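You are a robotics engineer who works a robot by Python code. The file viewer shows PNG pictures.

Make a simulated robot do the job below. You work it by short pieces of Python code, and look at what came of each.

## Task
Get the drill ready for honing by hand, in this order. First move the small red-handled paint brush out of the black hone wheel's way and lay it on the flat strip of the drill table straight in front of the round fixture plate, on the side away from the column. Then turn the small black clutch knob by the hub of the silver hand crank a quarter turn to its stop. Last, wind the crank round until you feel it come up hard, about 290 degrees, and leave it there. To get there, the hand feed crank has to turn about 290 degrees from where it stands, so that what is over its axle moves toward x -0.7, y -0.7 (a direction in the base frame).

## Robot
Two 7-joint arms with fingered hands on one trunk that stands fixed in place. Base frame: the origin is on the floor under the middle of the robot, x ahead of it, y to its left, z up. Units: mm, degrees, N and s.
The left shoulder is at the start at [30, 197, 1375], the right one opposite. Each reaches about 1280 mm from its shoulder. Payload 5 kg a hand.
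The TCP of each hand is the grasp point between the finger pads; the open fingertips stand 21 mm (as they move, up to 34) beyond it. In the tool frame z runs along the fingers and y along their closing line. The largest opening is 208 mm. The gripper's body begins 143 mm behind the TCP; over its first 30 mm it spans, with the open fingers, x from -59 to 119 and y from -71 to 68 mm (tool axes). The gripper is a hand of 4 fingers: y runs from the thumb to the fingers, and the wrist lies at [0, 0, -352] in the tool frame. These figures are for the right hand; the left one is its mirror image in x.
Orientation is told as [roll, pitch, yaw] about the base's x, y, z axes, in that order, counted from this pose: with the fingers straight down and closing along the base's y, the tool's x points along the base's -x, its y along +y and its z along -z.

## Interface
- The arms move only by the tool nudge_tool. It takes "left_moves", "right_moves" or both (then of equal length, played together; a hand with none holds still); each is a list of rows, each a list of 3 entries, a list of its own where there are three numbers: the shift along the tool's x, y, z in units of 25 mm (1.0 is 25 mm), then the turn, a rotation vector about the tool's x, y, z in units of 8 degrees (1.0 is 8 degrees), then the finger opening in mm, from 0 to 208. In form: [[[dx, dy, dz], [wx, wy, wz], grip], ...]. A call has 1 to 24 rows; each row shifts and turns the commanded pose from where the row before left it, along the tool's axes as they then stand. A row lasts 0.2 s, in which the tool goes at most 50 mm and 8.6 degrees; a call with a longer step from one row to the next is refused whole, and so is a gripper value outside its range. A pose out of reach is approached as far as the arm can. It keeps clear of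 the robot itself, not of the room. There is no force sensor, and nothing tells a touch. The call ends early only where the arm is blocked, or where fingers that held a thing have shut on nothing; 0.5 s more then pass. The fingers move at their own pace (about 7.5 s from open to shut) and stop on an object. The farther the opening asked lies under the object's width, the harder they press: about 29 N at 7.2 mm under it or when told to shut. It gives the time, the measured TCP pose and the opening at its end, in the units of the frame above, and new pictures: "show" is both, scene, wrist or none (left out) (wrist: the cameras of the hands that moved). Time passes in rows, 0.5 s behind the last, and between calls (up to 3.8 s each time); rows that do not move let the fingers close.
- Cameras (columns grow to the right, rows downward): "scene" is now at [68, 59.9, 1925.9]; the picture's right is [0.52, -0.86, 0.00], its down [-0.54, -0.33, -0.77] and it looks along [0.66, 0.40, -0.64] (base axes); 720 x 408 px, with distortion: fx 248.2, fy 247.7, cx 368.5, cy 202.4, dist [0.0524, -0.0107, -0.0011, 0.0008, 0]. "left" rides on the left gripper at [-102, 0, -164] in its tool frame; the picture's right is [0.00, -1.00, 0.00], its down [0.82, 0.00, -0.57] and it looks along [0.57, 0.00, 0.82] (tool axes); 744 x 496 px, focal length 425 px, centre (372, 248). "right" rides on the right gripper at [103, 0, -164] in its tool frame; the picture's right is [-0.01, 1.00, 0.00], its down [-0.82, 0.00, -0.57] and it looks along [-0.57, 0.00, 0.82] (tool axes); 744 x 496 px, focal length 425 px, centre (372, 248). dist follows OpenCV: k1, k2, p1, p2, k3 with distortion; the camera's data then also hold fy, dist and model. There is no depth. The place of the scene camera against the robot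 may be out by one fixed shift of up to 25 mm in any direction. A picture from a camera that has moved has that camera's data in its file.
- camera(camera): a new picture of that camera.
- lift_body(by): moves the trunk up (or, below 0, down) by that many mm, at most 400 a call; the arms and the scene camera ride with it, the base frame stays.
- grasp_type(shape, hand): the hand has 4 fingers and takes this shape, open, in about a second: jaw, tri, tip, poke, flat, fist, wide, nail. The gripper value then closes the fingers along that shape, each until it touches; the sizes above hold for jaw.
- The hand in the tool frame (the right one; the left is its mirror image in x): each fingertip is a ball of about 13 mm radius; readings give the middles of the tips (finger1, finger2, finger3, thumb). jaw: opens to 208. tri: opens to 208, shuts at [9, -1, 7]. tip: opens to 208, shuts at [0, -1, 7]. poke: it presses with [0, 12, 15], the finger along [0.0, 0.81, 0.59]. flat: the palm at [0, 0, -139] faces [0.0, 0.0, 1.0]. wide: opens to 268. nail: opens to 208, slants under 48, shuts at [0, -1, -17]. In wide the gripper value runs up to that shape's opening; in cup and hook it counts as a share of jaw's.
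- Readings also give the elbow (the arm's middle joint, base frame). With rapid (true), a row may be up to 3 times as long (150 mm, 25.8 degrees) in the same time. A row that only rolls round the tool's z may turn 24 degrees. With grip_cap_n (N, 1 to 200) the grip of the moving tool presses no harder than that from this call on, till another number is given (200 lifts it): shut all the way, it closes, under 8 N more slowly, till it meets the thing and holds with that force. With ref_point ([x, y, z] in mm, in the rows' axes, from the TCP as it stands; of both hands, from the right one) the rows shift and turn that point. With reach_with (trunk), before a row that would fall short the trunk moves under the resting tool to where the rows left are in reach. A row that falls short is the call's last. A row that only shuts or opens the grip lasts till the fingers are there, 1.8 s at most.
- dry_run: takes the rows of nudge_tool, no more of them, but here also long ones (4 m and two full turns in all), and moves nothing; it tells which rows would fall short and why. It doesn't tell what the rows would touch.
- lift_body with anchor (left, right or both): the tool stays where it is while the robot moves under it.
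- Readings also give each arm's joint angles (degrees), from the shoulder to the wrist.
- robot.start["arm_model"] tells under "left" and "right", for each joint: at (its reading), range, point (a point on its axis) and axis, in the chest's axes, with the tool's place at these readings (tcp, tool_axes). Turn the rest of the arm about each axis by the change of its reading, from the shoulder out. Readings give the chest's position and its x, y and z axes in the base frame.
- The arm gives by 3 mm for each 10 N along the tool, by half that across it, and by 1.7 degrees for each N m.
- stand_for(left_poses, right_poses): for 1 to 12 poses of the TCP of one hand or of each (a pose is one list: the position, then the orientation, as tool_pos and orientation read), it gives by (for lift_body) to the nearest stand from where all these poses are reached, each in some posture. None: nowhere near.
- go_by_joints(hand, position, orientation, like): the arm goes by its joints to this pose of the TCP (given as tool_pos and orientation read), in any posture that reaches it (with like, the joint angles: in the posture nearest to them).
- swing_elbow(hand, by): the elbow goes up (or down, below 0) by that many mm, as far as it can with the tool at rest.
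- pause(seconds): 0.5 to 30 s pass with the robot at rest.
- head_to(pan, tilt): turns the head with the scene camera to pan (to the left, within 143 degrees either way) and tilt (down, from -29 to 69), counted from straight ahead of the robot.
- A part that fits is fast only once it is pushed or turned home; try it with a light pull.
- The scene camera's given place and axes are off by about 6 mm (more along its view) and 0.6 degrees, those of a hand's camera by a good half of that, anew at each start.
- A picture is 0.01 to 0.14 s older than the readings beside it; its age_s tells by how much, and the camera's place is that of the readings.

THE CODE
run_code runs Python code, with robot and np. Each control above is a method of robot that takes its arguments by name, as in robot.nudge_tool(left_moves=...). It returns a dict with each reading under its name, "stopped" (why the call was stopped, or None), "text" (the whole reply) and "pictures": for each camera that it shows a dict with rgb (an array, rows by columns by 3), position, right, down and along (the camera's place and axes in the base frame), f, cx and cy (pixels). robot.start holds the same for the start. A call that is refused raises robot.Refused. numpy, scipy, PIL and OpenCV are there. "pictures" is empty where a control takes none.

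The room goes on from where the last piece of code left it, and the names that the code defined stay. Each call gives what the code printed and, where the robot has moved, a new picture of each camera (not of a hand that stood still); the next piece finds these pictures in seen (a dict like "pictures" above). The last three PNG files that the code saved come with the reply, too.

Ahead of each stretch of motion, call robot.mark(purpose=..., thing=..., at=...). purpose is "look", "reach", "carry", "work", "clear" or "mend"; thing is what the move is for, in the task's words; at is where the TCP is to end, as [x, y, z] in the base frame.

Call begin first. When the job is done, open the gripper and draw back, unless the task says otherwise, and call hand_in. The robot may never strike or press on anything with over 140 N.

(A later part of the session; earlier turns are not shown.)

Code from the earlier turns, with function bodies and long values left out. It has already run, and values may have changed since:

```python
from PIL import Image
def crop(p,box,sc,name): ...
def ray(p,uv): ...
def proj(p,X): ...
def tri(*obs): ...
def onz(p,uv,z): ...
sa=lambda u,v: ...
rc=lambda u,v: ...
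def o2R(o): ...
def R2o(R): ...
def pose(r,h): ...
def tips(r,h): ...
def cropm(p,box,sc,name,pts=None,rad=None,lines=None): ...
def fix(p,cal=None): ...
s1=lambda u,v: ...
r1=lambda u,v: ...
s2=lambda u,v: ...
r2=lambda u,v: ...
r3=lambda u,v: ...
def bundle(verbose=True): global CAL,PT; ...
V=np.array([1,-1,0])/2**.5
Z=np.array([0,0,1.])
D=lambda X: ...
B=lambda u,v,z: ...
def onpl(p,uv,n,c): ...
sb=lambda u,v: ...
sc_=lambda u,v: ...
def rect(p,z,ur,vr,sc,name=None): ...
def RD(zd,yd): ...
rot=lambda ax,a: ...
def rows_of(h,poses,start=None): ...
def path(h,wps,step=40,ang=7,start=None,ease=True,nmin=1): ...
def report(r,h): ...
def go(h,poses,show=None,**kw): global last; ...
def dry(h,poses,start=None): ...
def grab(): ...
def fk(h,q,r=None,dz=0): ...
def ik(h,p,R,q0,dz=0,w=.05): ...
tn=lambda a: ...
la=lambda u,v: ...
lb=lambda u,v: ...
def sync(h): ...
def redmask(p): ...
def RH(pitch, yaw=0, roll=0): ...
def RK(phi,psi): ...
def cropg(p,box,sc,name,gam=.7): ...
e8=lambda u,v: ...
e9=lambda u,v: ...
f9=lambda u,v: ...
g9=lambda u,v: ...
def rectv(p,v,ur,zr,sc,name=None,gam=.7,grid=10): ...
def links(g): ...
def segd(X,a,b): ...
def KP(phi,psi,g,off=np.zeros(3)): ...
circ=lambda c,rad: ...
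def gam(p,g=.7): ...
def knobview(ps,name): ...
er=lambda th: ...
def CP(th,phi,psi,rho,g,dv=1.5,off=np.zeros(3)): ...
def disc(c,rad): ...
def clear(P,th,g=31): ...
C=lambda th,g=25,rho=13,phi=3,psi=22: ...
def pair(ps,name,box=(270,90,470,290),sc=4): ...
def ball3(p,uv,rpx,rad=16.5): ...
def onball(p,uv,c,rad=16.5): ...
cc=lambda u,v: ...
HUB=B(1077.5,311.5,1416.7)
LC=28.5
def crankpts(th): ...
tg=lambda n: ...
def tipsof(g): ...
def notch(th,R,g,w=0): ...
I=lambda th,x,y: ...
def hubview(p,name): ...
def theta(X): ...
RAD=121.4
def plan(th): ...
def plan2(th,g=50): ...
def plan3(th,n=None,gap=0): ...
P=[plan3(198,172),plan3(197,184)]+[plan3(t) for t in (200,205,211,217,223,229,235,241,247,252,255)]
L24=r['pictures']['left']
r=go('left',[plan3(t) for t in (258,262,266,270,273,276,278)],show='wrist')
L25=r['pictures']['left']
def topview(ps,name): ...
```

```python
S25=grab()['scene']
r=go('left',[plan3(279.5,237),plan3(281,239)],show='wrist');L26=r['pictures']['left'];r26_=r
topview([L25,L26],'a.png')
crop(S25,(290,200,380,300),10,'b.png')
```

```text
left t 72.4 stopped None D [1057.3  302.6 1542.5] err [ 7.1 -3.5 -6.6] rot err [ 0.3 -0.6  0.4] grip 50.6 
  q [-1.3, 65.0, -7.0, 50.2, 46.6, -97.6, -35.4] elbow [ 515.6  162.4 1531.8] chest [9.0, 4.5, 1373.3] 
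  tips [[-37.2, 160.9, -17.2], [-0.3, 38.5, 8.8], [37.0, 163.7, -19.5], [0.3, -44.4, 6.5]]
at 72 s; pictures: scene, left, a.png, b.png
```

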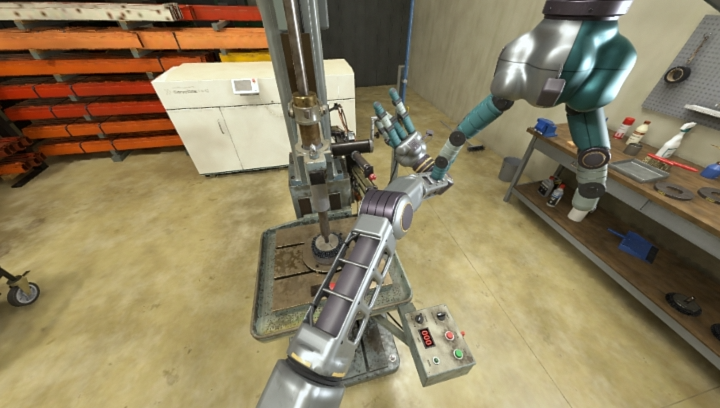

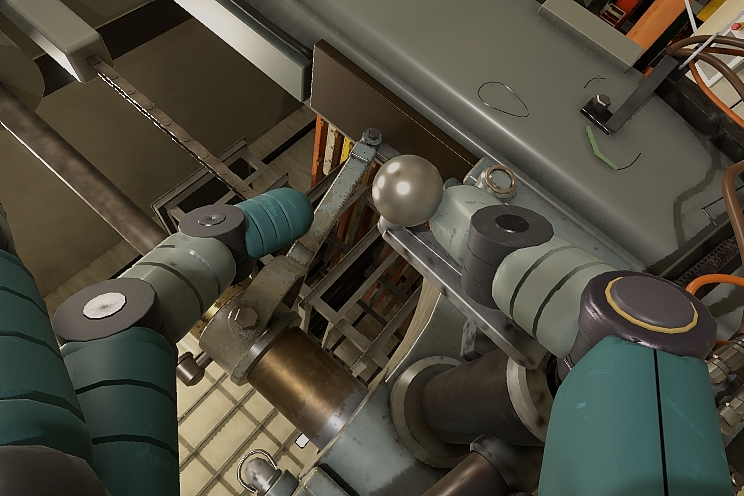

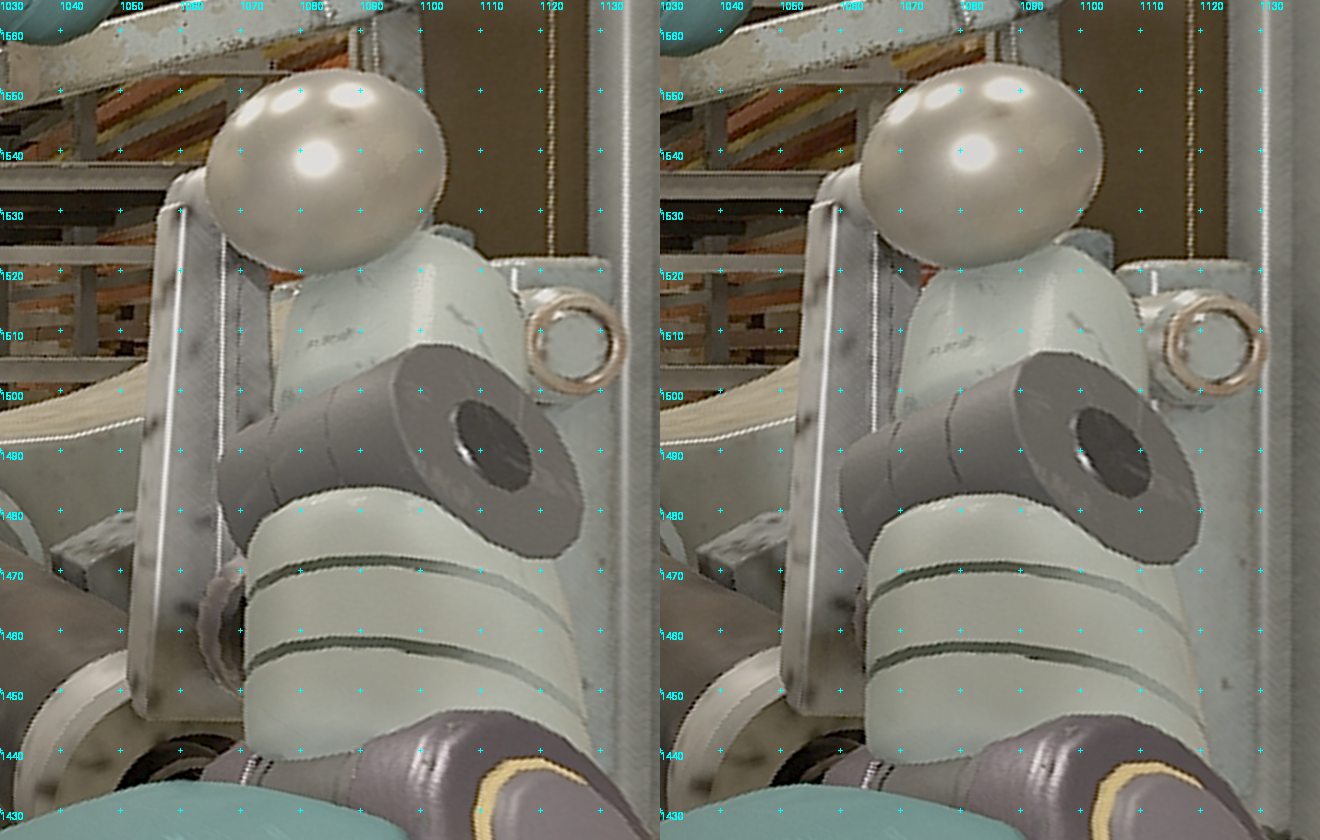

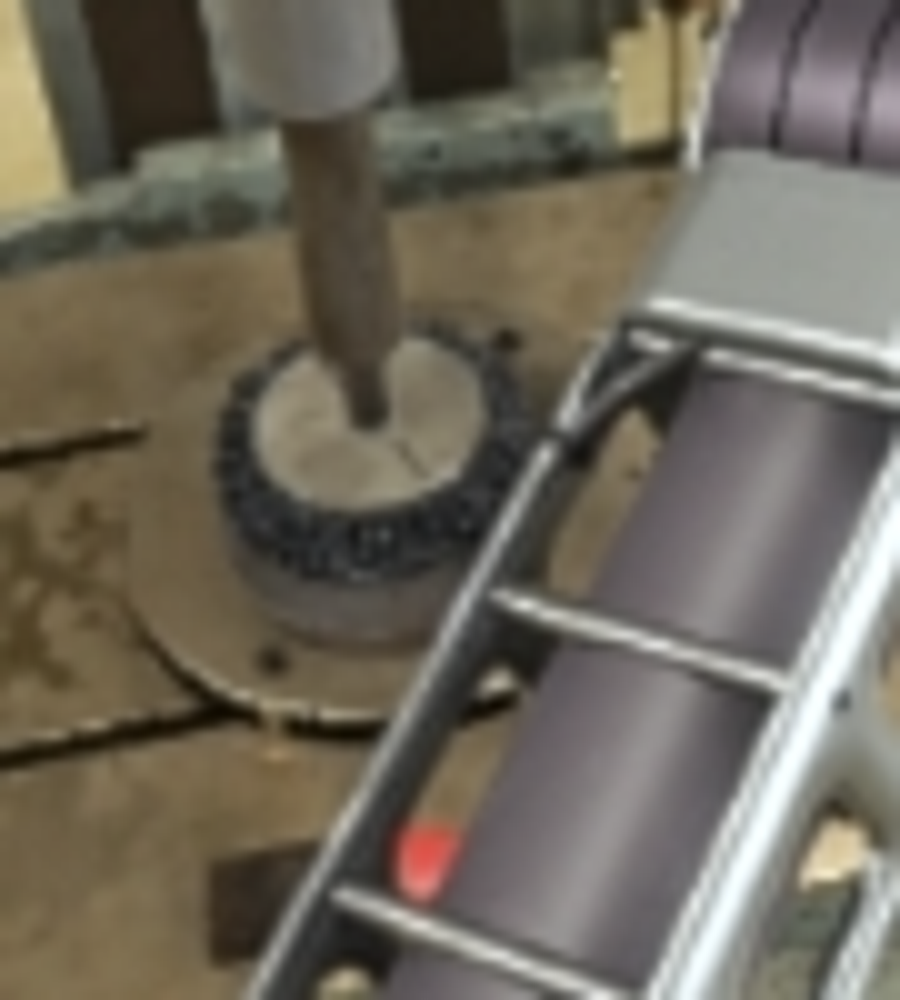

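```python
A=plan3(268,222,3)
Rf=A[1]
E=(A[0]+B(-75,135,-25),rot(Z,-10)@Rf,90)
robot.mark(purpose='clear',thing='silver hand crank',at=E[0].tolist())
P=[plan3(275,229),A]+path('left',[(A[0]+B(0,45,-3),rot(Z,-3)@Rf,66),E],step=18,ang=3,start=A)
print(dry('left',P).split('\n')[0])
X=HUB+RAD*er(270)
print([round(min(segd(p[1].T@(X-p[0]),a,b)-r_-16.5 for a,b,r_ in links(50))) for p in P],[clear(p,270,50)['knob'] for p in P])
```

```text
every row is in reach
[-9, 3, 4, 12, 17, 25, 36, 48, 62, 77, 94, 111, 120] [10.0, 8.0, 16.0, 31.0, 44.0, 56.0, 67.0, 78.0, 89.0, 101.0, 113.0, 126.0, 133.0]
at 72 s; pictures: scene
```

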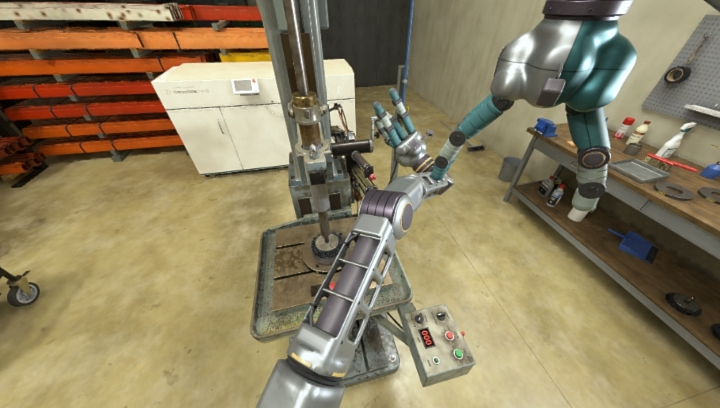

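```python
A=plan3(268,218,3)
P=[plan3(274,221),A]+path('left',[(A[0]+B(0,45,-3),rot(Z,-3)@Rf,66),E],step=18,ang=3,start=A)
r=go('left',P,show='both');L27,S27=r['pictures']['left'],r['pictures']['scene']
topview([L26,L27],'a.png')
rect(fix(S27),826,(700,1150),(-200,250),2,'b.png')
```

```text
left t 75.5 stopped None D [1001.3  439.7 1516. ] err [ 1.8 -1.3 -1.8] rot err [-0.2 -0.2  0.3] grip 89.3 
  q [-7.2, 71.4, -5.4, 45.9, 44.6, -95.2, -34.5] elbow [ 481.   220.5 1498.3] chest [6.1, 1.5, 1372.1] 
  tips [[-37.2, 160.9, -17.2], [0.2, 57.8, 8.4], [37.0, 163.7, -19.5], [-0.6, -60.5, 6.8]]
at 75 s; pictures: scene, left, a.png, b.png
```

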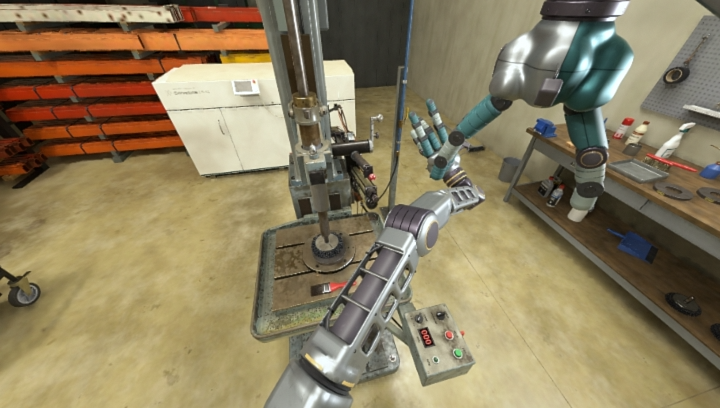

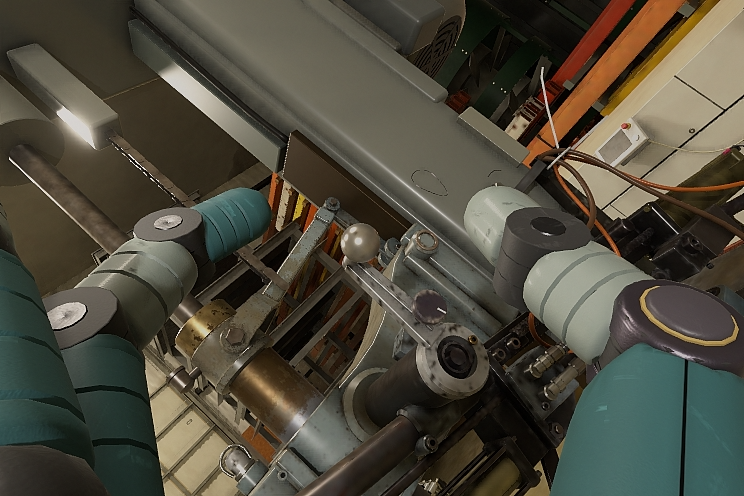

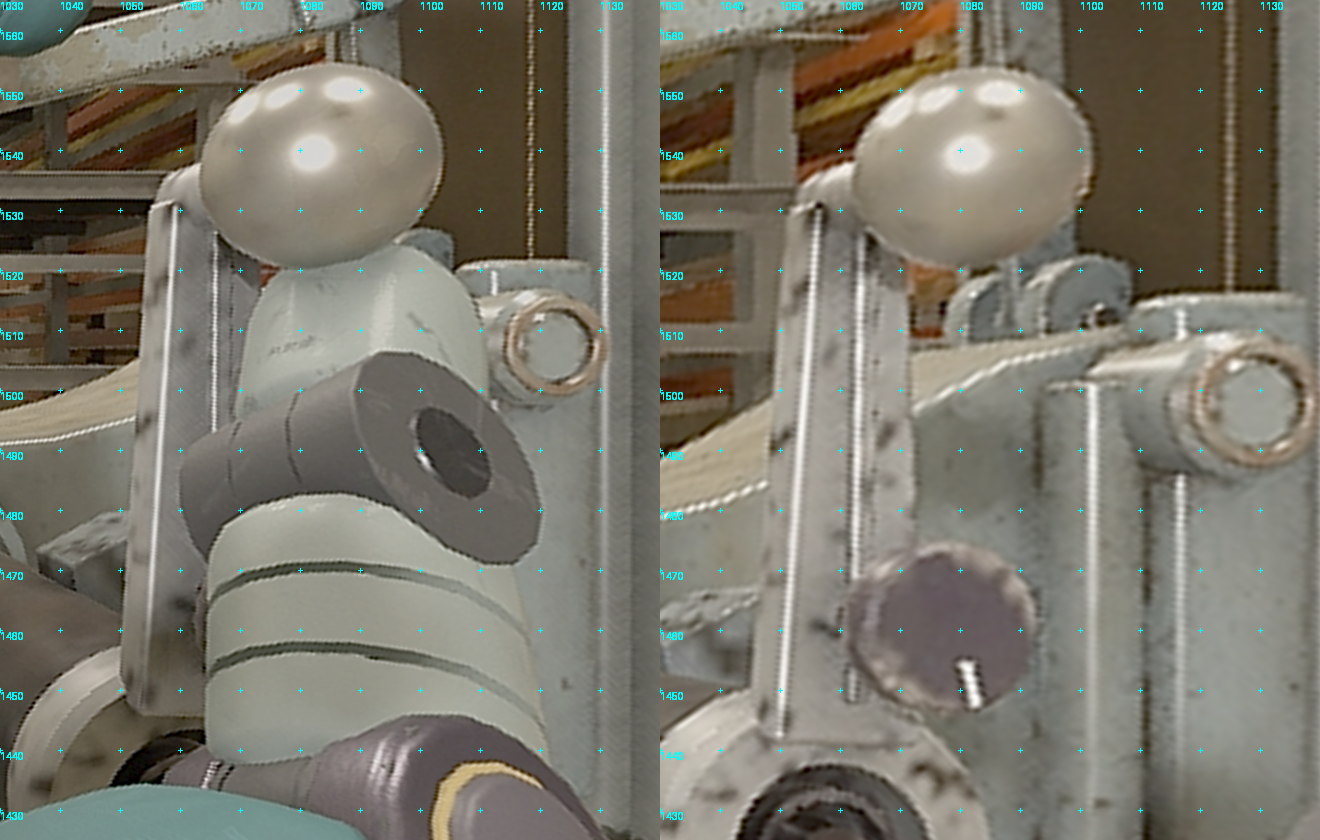

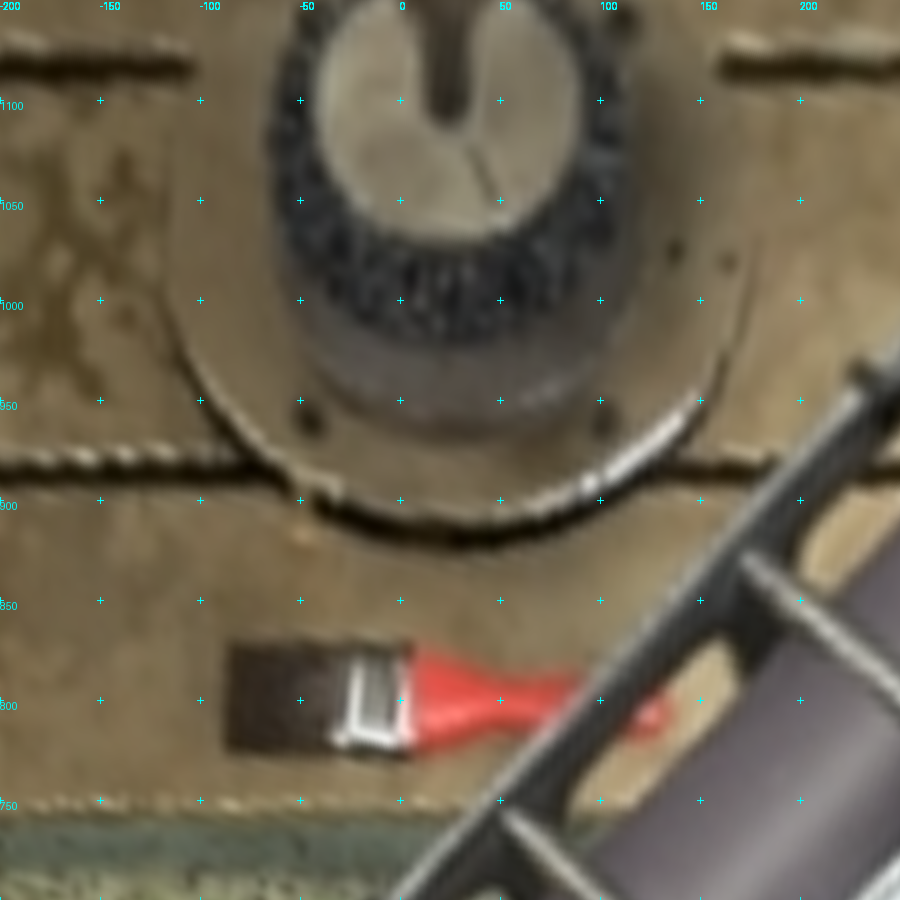

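```python
robot.pause(seconds=2)
L28=robot.camera(camera='left')['pictures']['left'];L28['cam']='left'
topview([L27,L28],'a.png')
```

```text
at 77 s; pictures: scene, a.png
```

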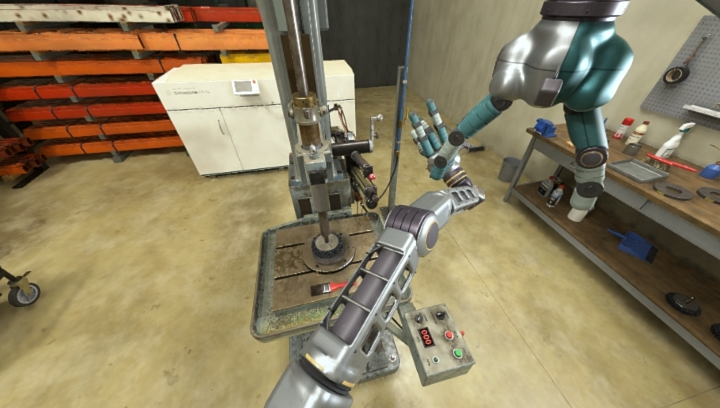

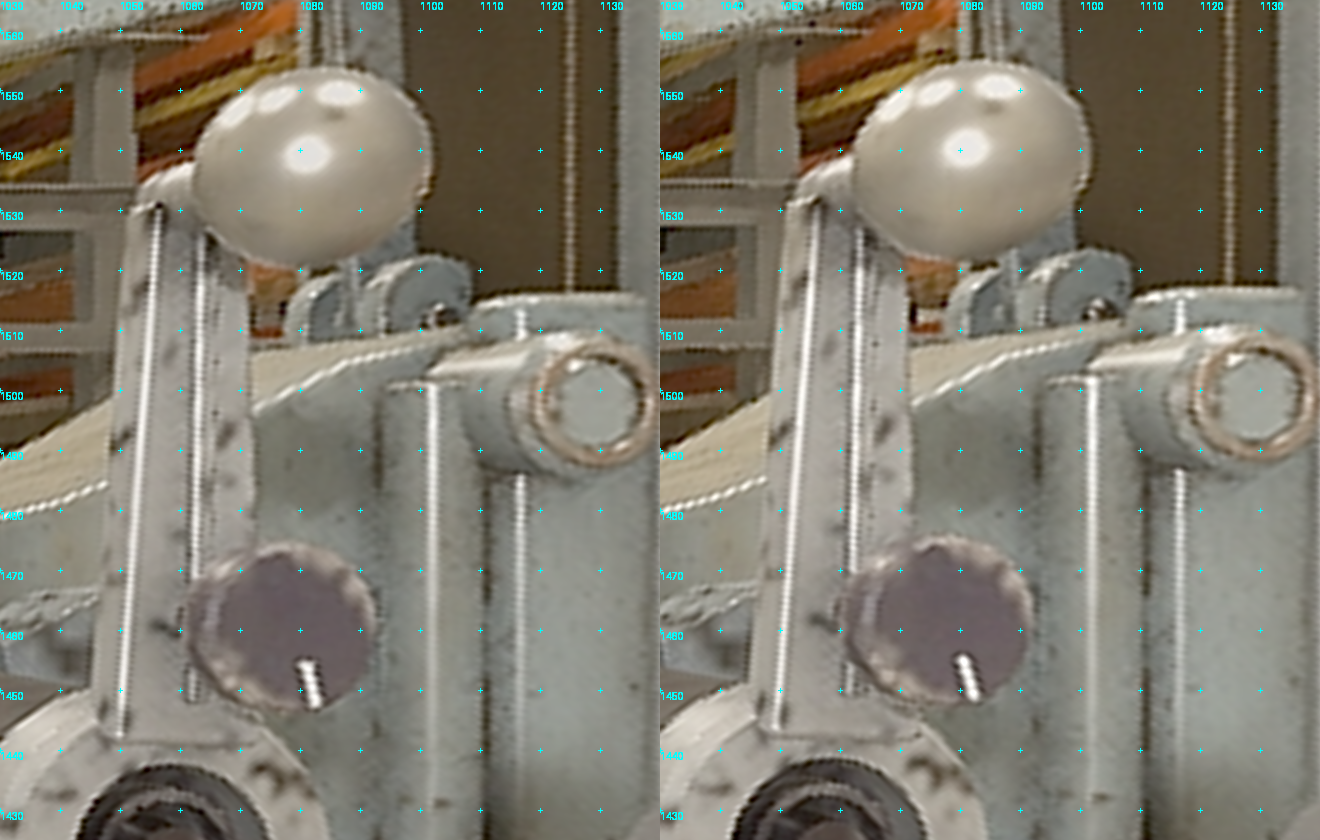

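Request:
hand_in()

```text
Handed in.
```

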